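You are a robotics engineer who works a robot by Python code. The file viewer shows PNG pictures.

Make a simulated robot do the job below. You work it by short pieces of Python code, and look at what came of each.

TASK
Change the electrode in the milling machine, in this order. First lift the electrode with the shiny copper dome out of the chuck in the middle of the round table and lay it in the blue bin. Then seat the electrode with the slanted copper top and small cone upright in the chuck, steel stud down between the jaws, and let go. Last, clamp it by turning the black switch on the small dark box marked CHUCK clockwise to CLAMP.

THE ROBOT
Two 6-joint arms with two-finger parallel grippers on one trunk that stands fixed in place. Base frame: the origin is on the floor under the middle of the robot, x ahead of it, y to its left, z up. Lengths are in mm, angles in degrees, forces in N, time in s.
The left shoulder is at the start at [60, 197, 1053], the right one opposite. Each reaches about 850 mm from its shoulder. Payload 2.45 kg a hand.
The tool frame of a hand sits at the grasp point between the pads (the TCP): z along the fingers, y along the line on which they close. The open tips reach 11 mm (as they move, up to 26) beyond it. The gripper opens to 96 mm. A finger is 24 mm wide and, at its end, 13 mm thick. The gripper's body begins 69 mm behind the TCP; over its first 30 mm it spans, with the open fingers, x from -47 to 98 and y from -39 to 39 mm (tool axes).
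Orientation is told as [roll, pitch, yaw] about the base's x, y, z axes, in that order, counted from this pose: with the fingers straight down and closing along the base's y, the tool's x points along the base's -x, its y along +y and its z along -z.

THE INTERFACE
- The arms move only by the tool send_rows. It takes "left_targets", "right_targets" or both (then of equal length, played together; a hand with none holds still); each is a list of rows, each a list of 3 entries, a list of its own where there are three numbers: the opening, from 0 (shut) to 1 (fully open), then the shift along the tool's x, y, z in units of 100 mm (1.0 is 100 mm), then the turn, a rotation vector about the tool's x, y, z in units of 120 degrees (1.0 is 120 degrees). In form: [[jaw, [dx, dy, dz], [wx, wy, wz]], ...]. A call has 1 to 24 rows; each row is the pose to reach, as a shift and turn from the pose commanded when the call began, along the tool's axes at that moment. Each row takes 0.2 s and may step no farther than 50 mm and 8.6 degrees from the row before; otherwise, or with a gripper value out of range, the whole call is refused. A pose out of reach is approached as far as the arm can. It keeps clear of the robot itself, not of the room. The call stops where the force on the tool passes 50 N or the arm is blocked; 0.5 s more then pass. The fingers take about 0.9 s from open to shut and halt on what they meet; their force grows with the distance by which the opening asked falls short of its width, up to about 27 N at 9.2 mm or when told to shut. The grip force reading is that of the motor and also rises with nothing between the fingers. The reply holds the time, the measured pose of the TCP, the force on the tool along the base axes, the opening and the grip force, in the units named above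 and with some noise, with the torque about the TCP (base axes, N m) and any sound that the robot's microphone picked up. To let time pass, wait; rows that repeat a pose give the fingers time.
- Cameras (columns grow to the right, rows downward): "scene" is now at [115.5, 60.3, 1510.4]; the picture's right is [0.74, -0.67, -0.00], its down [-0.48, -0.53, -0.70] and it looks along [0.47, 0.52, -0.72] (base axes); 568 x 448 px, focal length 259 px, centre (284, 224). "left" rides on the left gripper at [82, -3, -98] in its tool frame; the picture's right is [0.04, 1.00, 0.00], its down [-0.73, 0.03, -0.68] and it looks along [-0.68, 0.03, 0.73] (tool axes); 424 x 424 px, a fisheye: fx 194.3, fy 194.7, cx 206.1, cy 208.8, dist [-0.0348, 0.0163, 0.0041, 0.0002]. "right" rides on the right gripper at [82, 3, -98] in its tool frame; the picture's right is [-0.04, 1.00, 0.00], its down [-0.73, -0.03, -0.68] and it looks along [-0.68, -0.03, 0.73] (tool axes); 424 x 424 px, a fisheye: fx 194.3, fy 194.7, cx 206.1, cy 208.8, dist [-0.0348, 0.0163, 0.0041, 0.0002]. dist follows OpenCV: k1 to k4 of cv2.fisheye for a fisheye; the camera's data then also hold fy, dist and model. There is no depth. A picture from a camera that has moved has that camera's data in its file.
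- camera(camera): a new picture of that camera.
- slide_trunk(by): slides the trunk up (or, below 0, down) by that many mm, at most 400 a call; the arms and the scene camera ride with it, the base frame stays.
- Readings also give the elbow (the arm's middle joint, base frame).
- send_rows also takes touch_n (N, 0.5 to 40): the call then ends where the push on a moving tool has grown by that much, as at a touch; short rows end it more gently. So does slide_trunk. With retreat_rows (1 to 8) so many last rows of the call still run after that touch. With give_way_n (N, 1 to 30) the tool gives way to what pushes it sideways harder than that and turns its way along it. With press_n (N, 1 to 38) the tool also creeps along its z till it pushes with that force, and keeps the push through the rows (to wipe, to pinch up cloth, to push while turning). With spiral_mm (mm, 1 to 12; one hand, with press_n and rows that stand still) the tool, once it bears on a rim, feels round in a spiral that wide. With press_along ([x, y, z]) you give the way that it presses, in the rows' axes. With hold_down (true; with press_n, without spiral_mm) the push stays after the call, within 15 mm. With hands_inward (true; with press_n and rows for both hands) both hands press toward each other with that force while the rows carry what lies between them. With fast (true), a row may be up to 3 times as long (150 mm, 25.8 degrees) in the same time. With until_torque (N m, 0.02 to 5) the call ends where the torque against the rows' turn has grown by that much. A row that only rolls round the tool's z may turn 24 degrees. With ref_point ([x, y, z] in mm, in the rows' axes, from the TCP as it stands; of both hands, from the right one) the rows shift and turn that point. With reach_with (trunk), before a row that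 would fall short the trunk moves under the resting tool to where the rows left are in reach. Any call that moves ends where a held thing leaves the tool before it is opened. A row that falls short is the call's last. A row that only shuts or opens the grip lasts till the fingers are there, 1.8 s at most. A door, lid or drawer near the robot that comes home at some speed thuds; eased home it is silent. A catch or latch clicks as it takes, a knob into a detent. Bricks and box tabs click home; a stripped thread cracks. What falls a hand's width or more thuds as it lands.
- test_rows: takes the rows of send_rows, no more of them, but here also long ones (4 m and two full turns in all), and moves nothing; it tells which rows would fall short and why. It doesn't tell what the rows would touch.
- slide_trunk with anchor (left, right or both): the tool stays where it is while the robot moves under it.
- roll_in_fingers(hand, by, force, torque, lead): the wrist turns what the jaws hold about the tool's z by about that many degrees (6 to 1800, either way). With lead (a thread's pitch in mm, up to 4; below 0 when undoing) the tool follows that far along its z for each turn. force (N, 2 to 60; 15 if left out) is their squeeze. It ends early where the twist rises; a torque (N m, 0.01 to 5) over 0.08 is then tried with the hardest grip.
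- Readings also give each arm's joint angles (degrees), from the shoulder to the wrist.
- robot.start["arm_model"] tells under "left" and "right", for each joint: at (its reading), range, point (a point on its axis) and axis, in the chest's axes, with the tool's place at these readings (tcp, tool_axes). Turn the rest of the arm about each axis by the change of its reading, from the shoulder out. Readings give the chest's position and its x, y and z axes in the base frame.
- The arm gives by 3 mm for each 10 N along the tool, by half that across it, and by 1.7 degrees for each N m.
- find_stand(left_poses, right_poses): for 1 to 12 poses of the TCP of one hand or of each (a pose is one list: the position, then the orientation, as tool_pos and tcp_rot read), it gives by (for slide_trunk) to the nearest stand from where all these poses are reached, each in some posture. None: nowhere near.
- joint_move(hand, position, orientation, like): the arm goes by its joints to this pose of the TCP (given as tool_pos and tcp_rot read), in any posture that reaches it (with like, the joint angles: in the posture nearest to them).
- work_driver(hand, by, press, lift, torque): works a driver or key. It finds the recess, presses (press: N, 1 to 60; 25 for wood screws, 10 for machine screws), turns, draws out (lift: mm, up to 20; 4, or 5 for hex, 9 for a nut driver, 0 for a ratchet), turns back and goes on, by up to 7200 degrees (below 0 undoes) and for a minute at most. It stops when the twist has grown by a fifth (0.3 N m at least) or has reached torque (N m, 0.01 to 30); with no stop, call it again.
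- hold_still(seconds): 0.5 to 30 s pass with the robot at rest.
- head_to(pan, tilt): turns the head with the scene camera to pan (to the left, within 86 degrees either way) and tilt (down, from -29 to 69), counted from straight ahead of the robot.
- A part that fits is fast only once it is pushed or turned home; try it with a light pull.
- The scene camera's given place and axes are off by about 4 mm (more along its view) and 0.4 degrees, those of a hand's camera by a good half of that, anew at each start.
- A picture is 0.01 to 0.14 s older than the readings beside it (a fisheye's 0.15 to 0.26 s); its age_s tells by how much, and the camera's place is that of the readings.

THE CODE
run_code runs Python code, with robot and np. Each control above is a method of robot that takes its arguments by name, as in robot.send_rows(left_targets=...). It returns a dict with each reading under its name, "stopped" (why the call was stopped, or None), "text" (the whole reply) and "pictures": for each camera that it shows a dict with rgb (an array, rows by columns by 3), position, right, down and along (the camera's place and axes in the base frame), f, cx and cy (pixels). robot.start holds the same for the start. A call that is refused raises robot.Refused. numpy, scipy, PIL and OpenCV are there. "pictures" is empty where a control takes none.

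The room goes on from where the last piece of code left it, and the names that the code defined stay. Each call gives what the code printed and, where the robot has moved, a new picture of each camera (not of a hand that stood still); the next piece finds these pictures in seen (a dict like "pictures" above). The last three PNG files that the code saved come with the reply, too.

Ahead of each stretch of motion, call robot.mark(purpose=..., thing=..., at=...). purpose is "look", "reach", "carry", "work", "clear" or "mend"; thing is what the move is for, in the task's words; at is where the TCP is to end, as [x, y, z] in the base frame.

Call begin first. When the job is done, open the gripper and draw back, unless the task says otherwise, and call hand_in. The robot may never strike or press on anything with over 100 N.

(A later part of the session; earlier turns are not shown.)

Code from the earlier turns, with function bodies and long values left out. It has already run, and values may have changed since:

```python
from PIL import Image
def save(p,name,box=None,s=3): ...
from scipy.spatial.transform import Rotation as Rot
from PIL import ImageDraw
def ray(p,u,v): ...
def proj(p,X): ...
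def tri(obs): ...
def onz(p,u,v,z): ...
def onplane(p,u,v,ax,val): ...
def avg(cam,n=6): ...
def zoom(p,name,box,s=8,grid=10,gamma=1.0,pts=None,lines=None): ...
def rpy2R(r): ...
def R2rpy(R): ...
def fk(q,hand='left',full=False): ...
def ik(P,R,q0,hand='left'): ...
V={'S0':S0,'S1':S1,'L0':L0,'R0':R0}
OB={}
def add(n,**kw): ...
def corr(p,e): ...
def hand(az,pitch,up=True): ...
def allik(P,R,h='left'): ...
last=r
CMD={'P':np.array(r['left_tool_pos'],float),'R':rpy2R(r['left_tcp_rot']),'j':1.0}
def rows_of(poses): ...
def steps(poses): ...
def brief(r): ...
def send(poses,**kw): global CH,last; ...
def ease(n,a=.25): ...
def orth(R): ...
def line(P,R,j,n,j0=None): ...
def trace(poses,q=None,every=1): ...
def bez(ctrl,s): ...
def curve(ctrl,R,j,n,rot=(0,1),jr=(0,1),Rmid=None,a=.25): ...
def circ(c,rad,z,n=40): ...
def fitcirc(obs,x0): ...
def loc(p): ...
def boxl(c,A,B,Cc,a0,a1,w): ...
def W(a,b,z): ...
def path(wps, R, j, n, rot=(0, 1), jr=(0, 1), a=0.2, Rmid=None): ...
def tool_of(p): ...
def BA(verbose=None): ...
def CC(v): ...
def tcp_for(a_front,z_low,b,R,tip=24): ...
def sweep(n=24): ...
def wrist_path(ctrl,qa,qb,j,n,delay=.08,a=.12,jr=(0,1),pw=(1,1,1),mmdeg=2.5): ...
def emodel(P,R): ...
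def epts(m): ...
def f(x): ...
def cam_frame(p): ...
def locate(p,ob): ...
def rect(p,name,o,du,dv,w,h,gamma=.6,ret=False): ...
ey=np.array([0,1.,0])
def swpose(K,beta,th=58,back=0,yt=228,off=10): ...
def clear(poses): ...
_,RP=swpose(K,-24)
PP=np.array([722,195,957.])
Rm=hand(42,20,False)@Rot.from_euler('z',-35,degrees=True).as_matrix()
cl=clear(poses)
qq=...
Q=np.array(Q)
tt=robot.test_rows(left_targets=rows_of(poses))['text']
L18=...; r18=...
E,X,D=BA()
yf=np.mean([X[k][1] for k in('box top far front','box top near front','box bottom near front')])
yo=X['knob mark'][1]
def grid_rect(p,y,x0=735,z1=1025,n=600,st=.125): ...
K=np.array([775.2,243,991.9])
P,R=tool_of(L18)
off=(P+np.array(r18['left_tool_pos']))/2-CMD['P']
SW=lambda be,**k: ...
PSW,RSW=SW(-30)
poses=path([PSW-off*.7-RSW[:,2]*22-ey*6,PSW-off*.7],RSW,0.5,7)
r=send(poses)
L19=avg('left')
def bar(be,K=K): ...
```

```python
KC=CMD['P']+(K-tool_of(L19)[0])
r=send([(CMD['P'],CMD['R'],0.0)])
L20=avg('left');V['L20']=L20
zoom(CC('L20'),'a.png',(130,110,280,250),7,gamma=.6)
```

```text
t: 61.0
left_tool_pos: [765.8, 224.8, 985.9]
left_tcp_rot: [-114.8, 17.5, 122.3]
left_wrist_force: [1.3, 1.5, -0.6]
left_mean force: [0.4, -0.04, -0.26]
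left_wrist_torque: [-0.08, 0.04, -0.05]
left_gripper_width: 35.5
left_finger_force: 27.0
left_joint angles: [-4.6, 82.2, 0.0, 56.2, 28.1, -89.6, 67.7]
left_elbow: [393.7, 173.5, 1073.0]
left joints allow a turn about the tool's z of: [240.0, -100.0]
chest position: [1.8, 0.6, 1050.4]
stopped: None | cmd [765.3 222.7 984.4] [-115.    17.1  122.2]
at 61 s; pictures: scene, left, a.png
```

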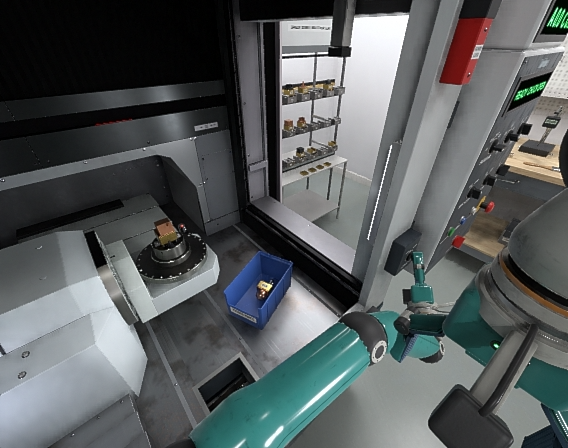

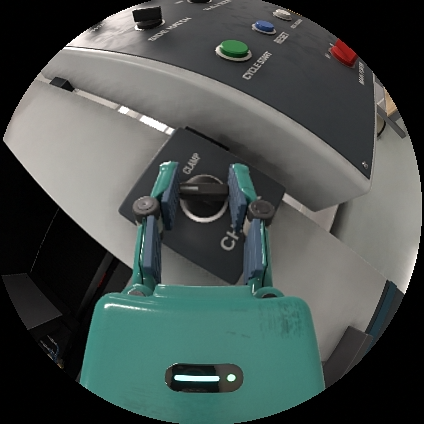

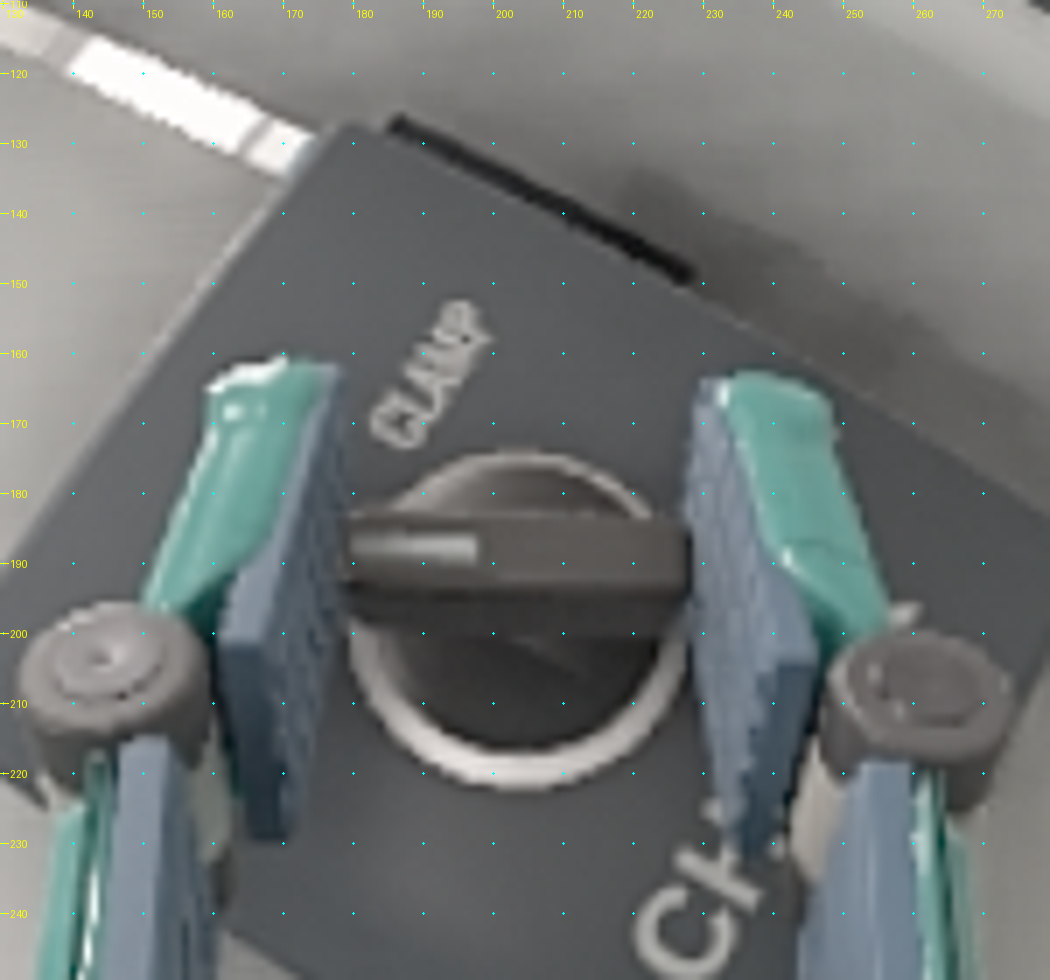

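```python
P0s,R0s=CMD['P'].copy(),CMD['R'].copy()
def turned(a,j=0.0):
    Q=Rot.from_rotvec(ey*np.radians(a)).as_matrix();return (KC+Q@(P0s-KC),Q@R0s,j)
poses=[turned(61*s) for s in ease(15,.25)];print(steps(poses));trace(poses,every=4)
tt=robot.test_rows(left_targets=rows_of(poses))['text'];print(tt)
assert tt.startswith('every')
robot.mark(purpose="work",thing="black switch on the small dark box marked CHUCK",at=poses[-1][0].round().tolist())
r=send(poses,until_torque=0.6)
L21=avg('left');V['L21']=L21
zoom(CC('L21'),'a.png',(130,110,280,250),7,gamma=.6,lines=bar(30))
```

```text
(np.float64(0.7127325465936909), np.float64(5.291566265060292))
0 [765. 223. 984.] [ -5.  82.  57.  28. -90.  67.] e0.0 elb [ 397.  175. 1072.] wr [609.  92. 897.]
4 [765. 223. 987.] [ -7.  72.  70.  36. -81.  58.] e0.0 elb [ 389.  185. 1130.] wr [590.  92. 947.]
8 [765. 223. 989.] [ -9.  64.  74.  51. -67.  37.] e0.0 elb [ 373.  190. 1180.] wr [ 588.   92. 1016.]
12 [766. 223. 992.] [-11.  61.  67.  75. -57.   6.] e0.0 elb [ 365.  187. 1197.] wr [ 608.   92. 1076.]
14 [766. 223. 992.] [-11.  61.  65.  79. -56.   1.] e0.0 elb [ 365.  186. 1197.] wr [ 612.   92. 1084.]
every row is in reach
t: 64.3
left_tool_pos: [767.6, 224.9, 995.5]
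left_tcp_rot: [-64.7, -17.2, 122.4]
left_wrist_force: [-1.1, 0.9, -1.4]
left_wrist_torque: [0.08, -0.44, 0.02]
left_gripper_width: 35.5
left_finger_force: 26.9
left_joint angles: [-11.1, 60.8, 0.0, 64.4, 78.3, -56.4, 1.3]
left_elbow: [363.9, 184.5, 1198.5]
left joints allow a turn about the tool's z of: [170.0, -170.0]
chest position: [1.5, 0.6, 1050.4]
heard: click
stopped: None | cmd [766.1 222.7 992.2] [-64.1 -17.6 121.9]
at 64 s; pictures: scene, left, a.png
```

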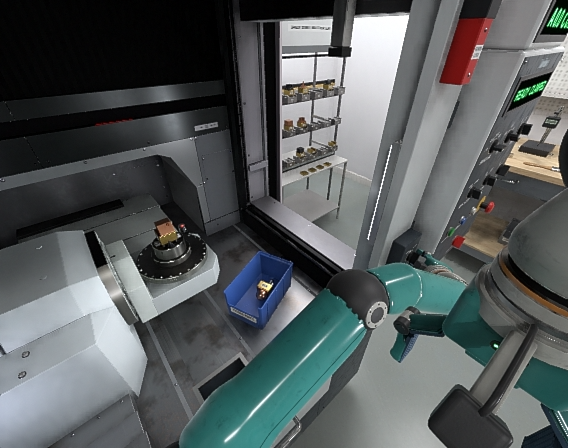

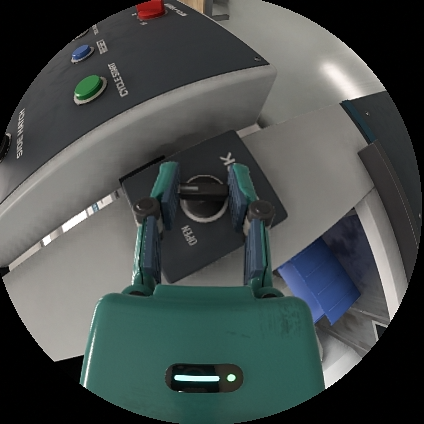

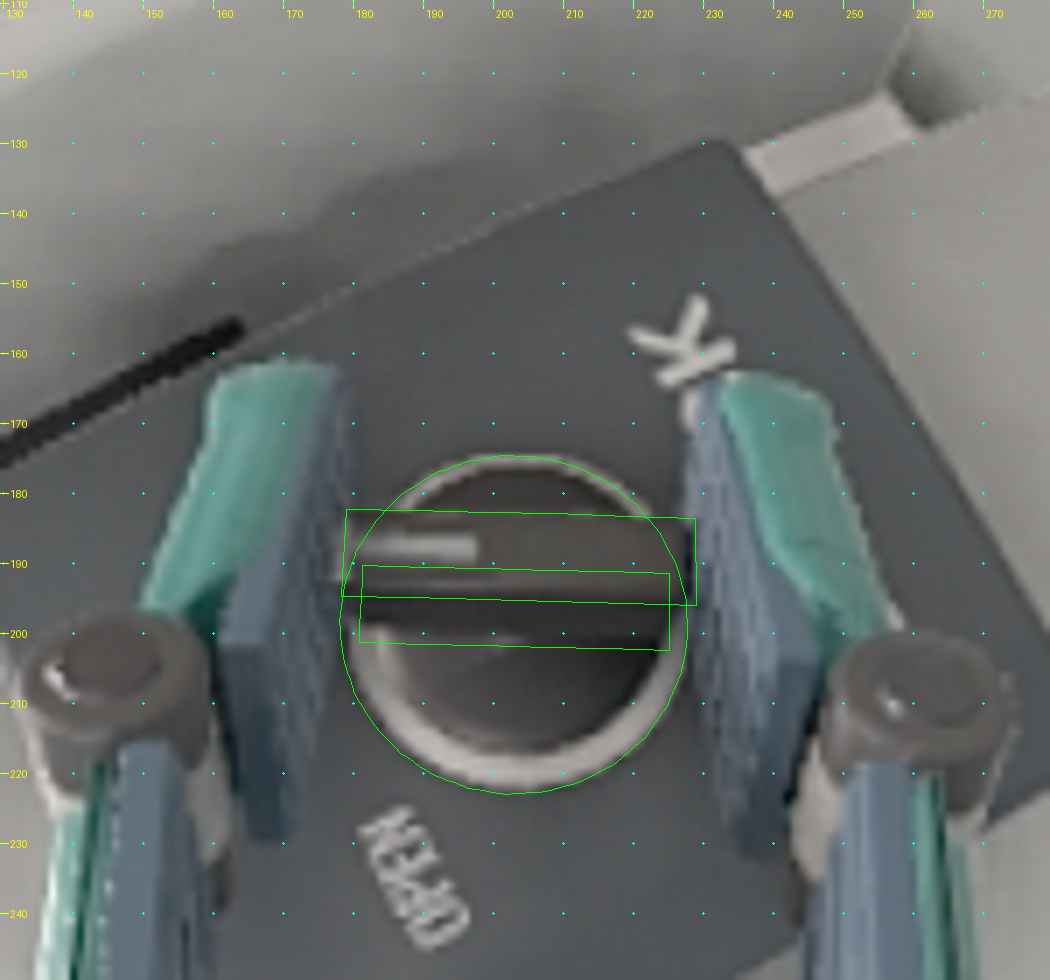

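```python
first=(CMD['P'].copy(),CMD['R'].copy(),0.55)
end=CMD['P']+[-48,-52,4]
CMD['j']=0.55
poses=[first]+path([CMD['P']-CMD['R'][:,2]*25-ey*10,end],turned(45)[1],0.9,7,rot=(.3,1),a=.25)
print(steps(poses));trace(poses,every=3)
tt=robot.test_rows(left_targets=rows_of(poses))['text'];print(tt);assert tt.startswith('every')
robot.mark(purpose="clear",thing="black switch on the small dark box marked CHUCK",at=end.round().tolist())
r=send(poses)
V['L22']=avg('left');V['S22']=avg('scene',10)
Image.fromarray(np.hstack([grid_rect(CC('L22'),y) for y in(258.5,233)])).save('a.png')
zoom(V['S22'],'b.png',(120,200,310,340),7,gamma=.7,grid=0)
zoom(V['S22'],'c.png',(495,60,565,125),12,gamma=.9,grid=0)
```

```text
(np.float64(13.33266572985298), np.float64(4.6381012772896515))
0 [766. 223. 992.] [-11.  61.  65.  79. -56.   1.] e0.0 elb [ 365.  186. 1197.] wr [ 612.   92. 1084.]
3 [748. 201. 998.] [-14.  59.  71.  77. -59.   6.] e0.0 elb [ 357.  178. 1211.] wr [ 593.   70. 1087.]
6 [721. 173. 997.] [-16.  59.  83.  62. -69.  31.] e0.0 elb [ 353.  167. 1217.] wr [ 549.   43. 1047.]
7 [718. 171. 996.] [-17.  59.  84.  61. -70.  33.] e0.0 elb [ 353.  165. 1217.] wr [ 545.   40. 1043.]
every row is in reach
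t: 66.8
left_tool_pos: [720.0, 172.3, 999.2]
left_tcp_rot: [-77.7, -8.7, 125.3]
left_wrist_force: [0.2, -0.4, 0.0]
left_wrist_torque: [0.01, 0.0, 0.0]
left_gripper_width: 85.9
left_finger_force: 0.1
left_joint angles: [-16.6, 58.5, 0.0, 83.4, 61.3, -69.8, 32.5]
left_elbow: [350.8, 168.9, 1217.4]
left joints allow a turn about the tool's z of: [200.0, -140.0]
chest position: [1.8, 0.2, 1051.7]
stopped: None | cmd [718.1 170.7 996.2] [-77.8  -8.8 125.1]
at 67 s; pictures: scene, left, a.png, b.png, c.png
```

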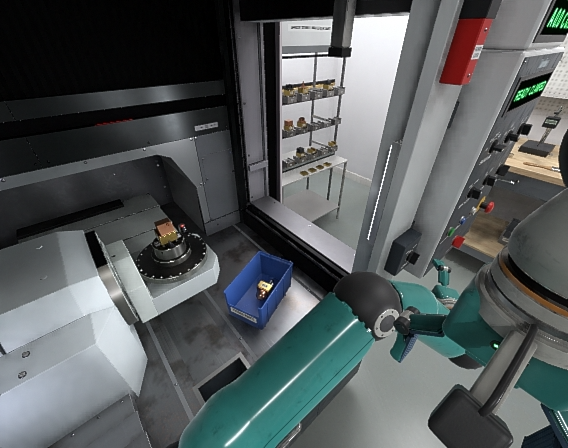

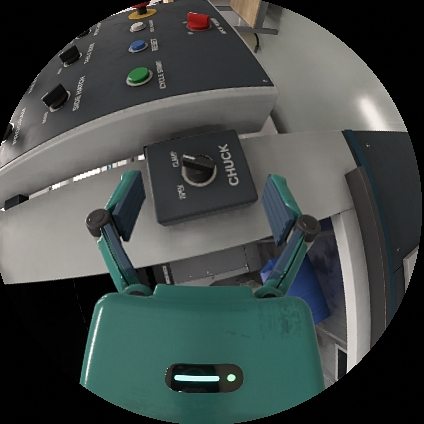

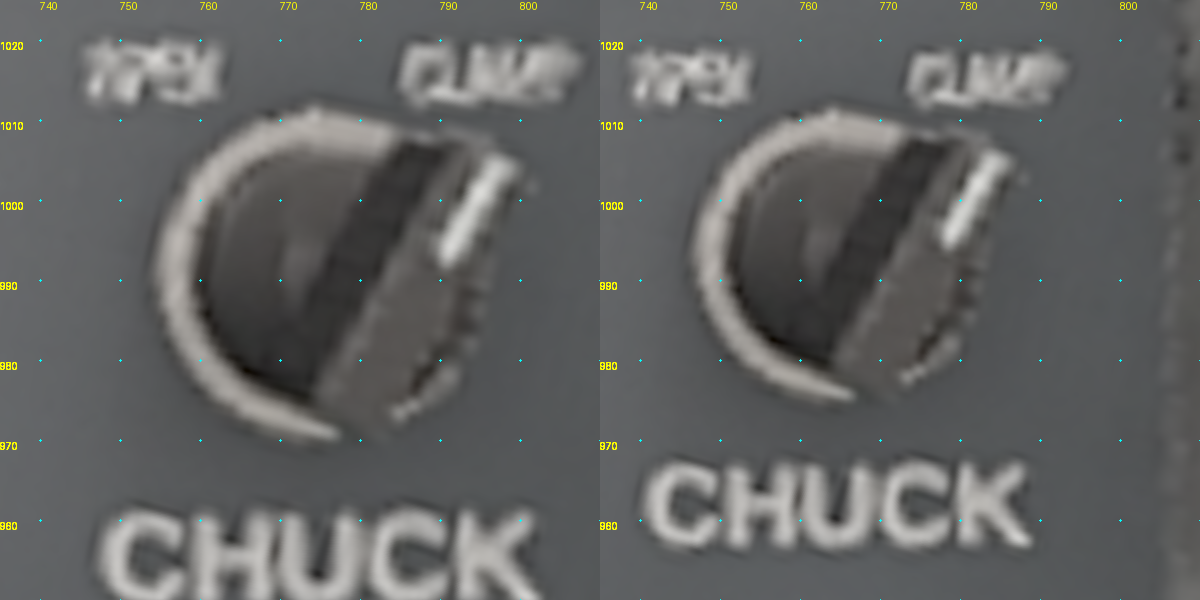

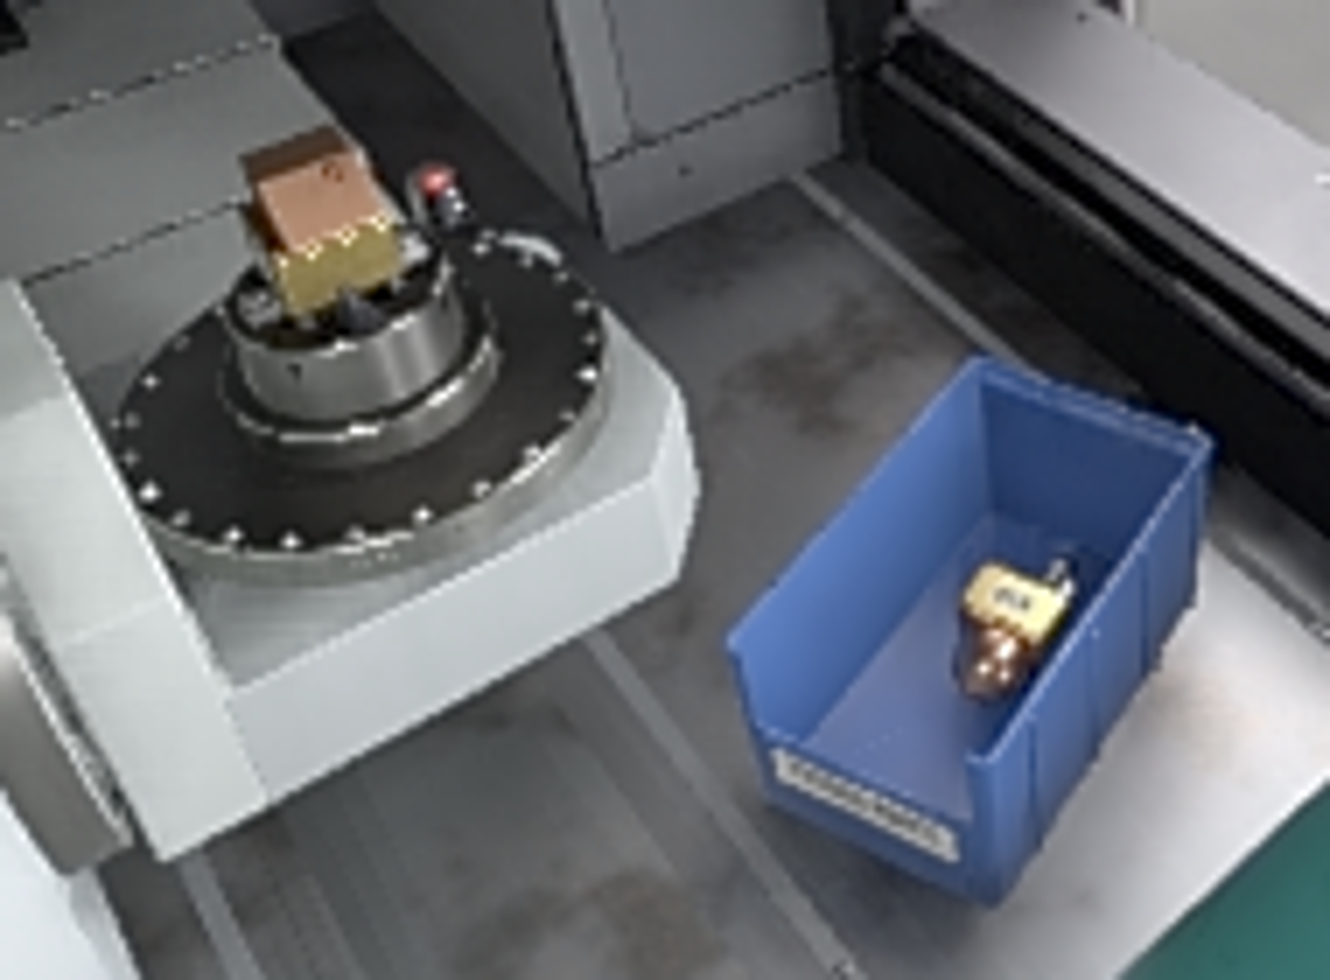

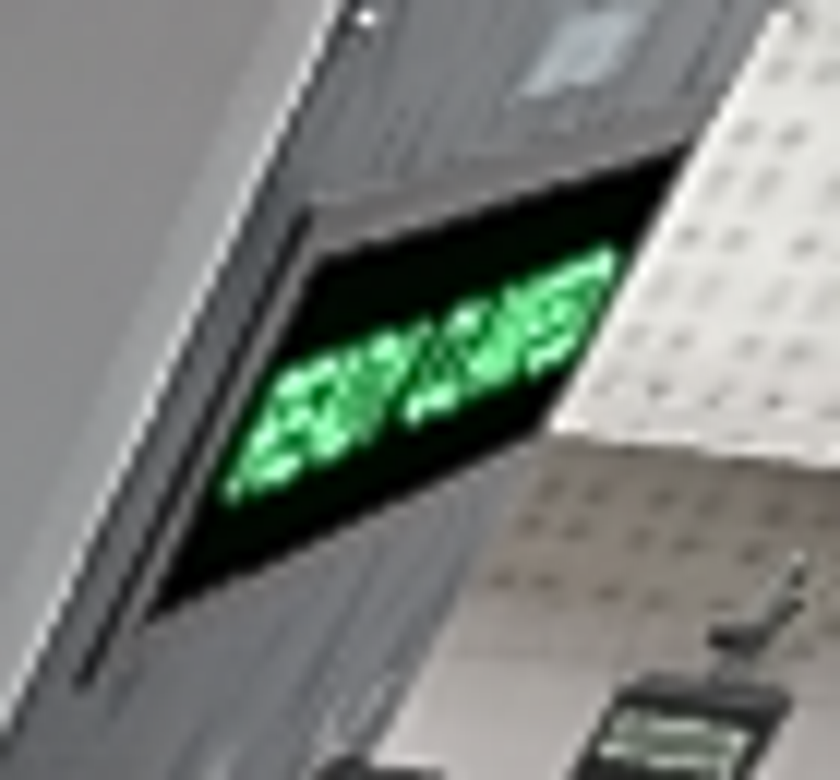

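Request:
hand_in()

```text
Handed in.
```

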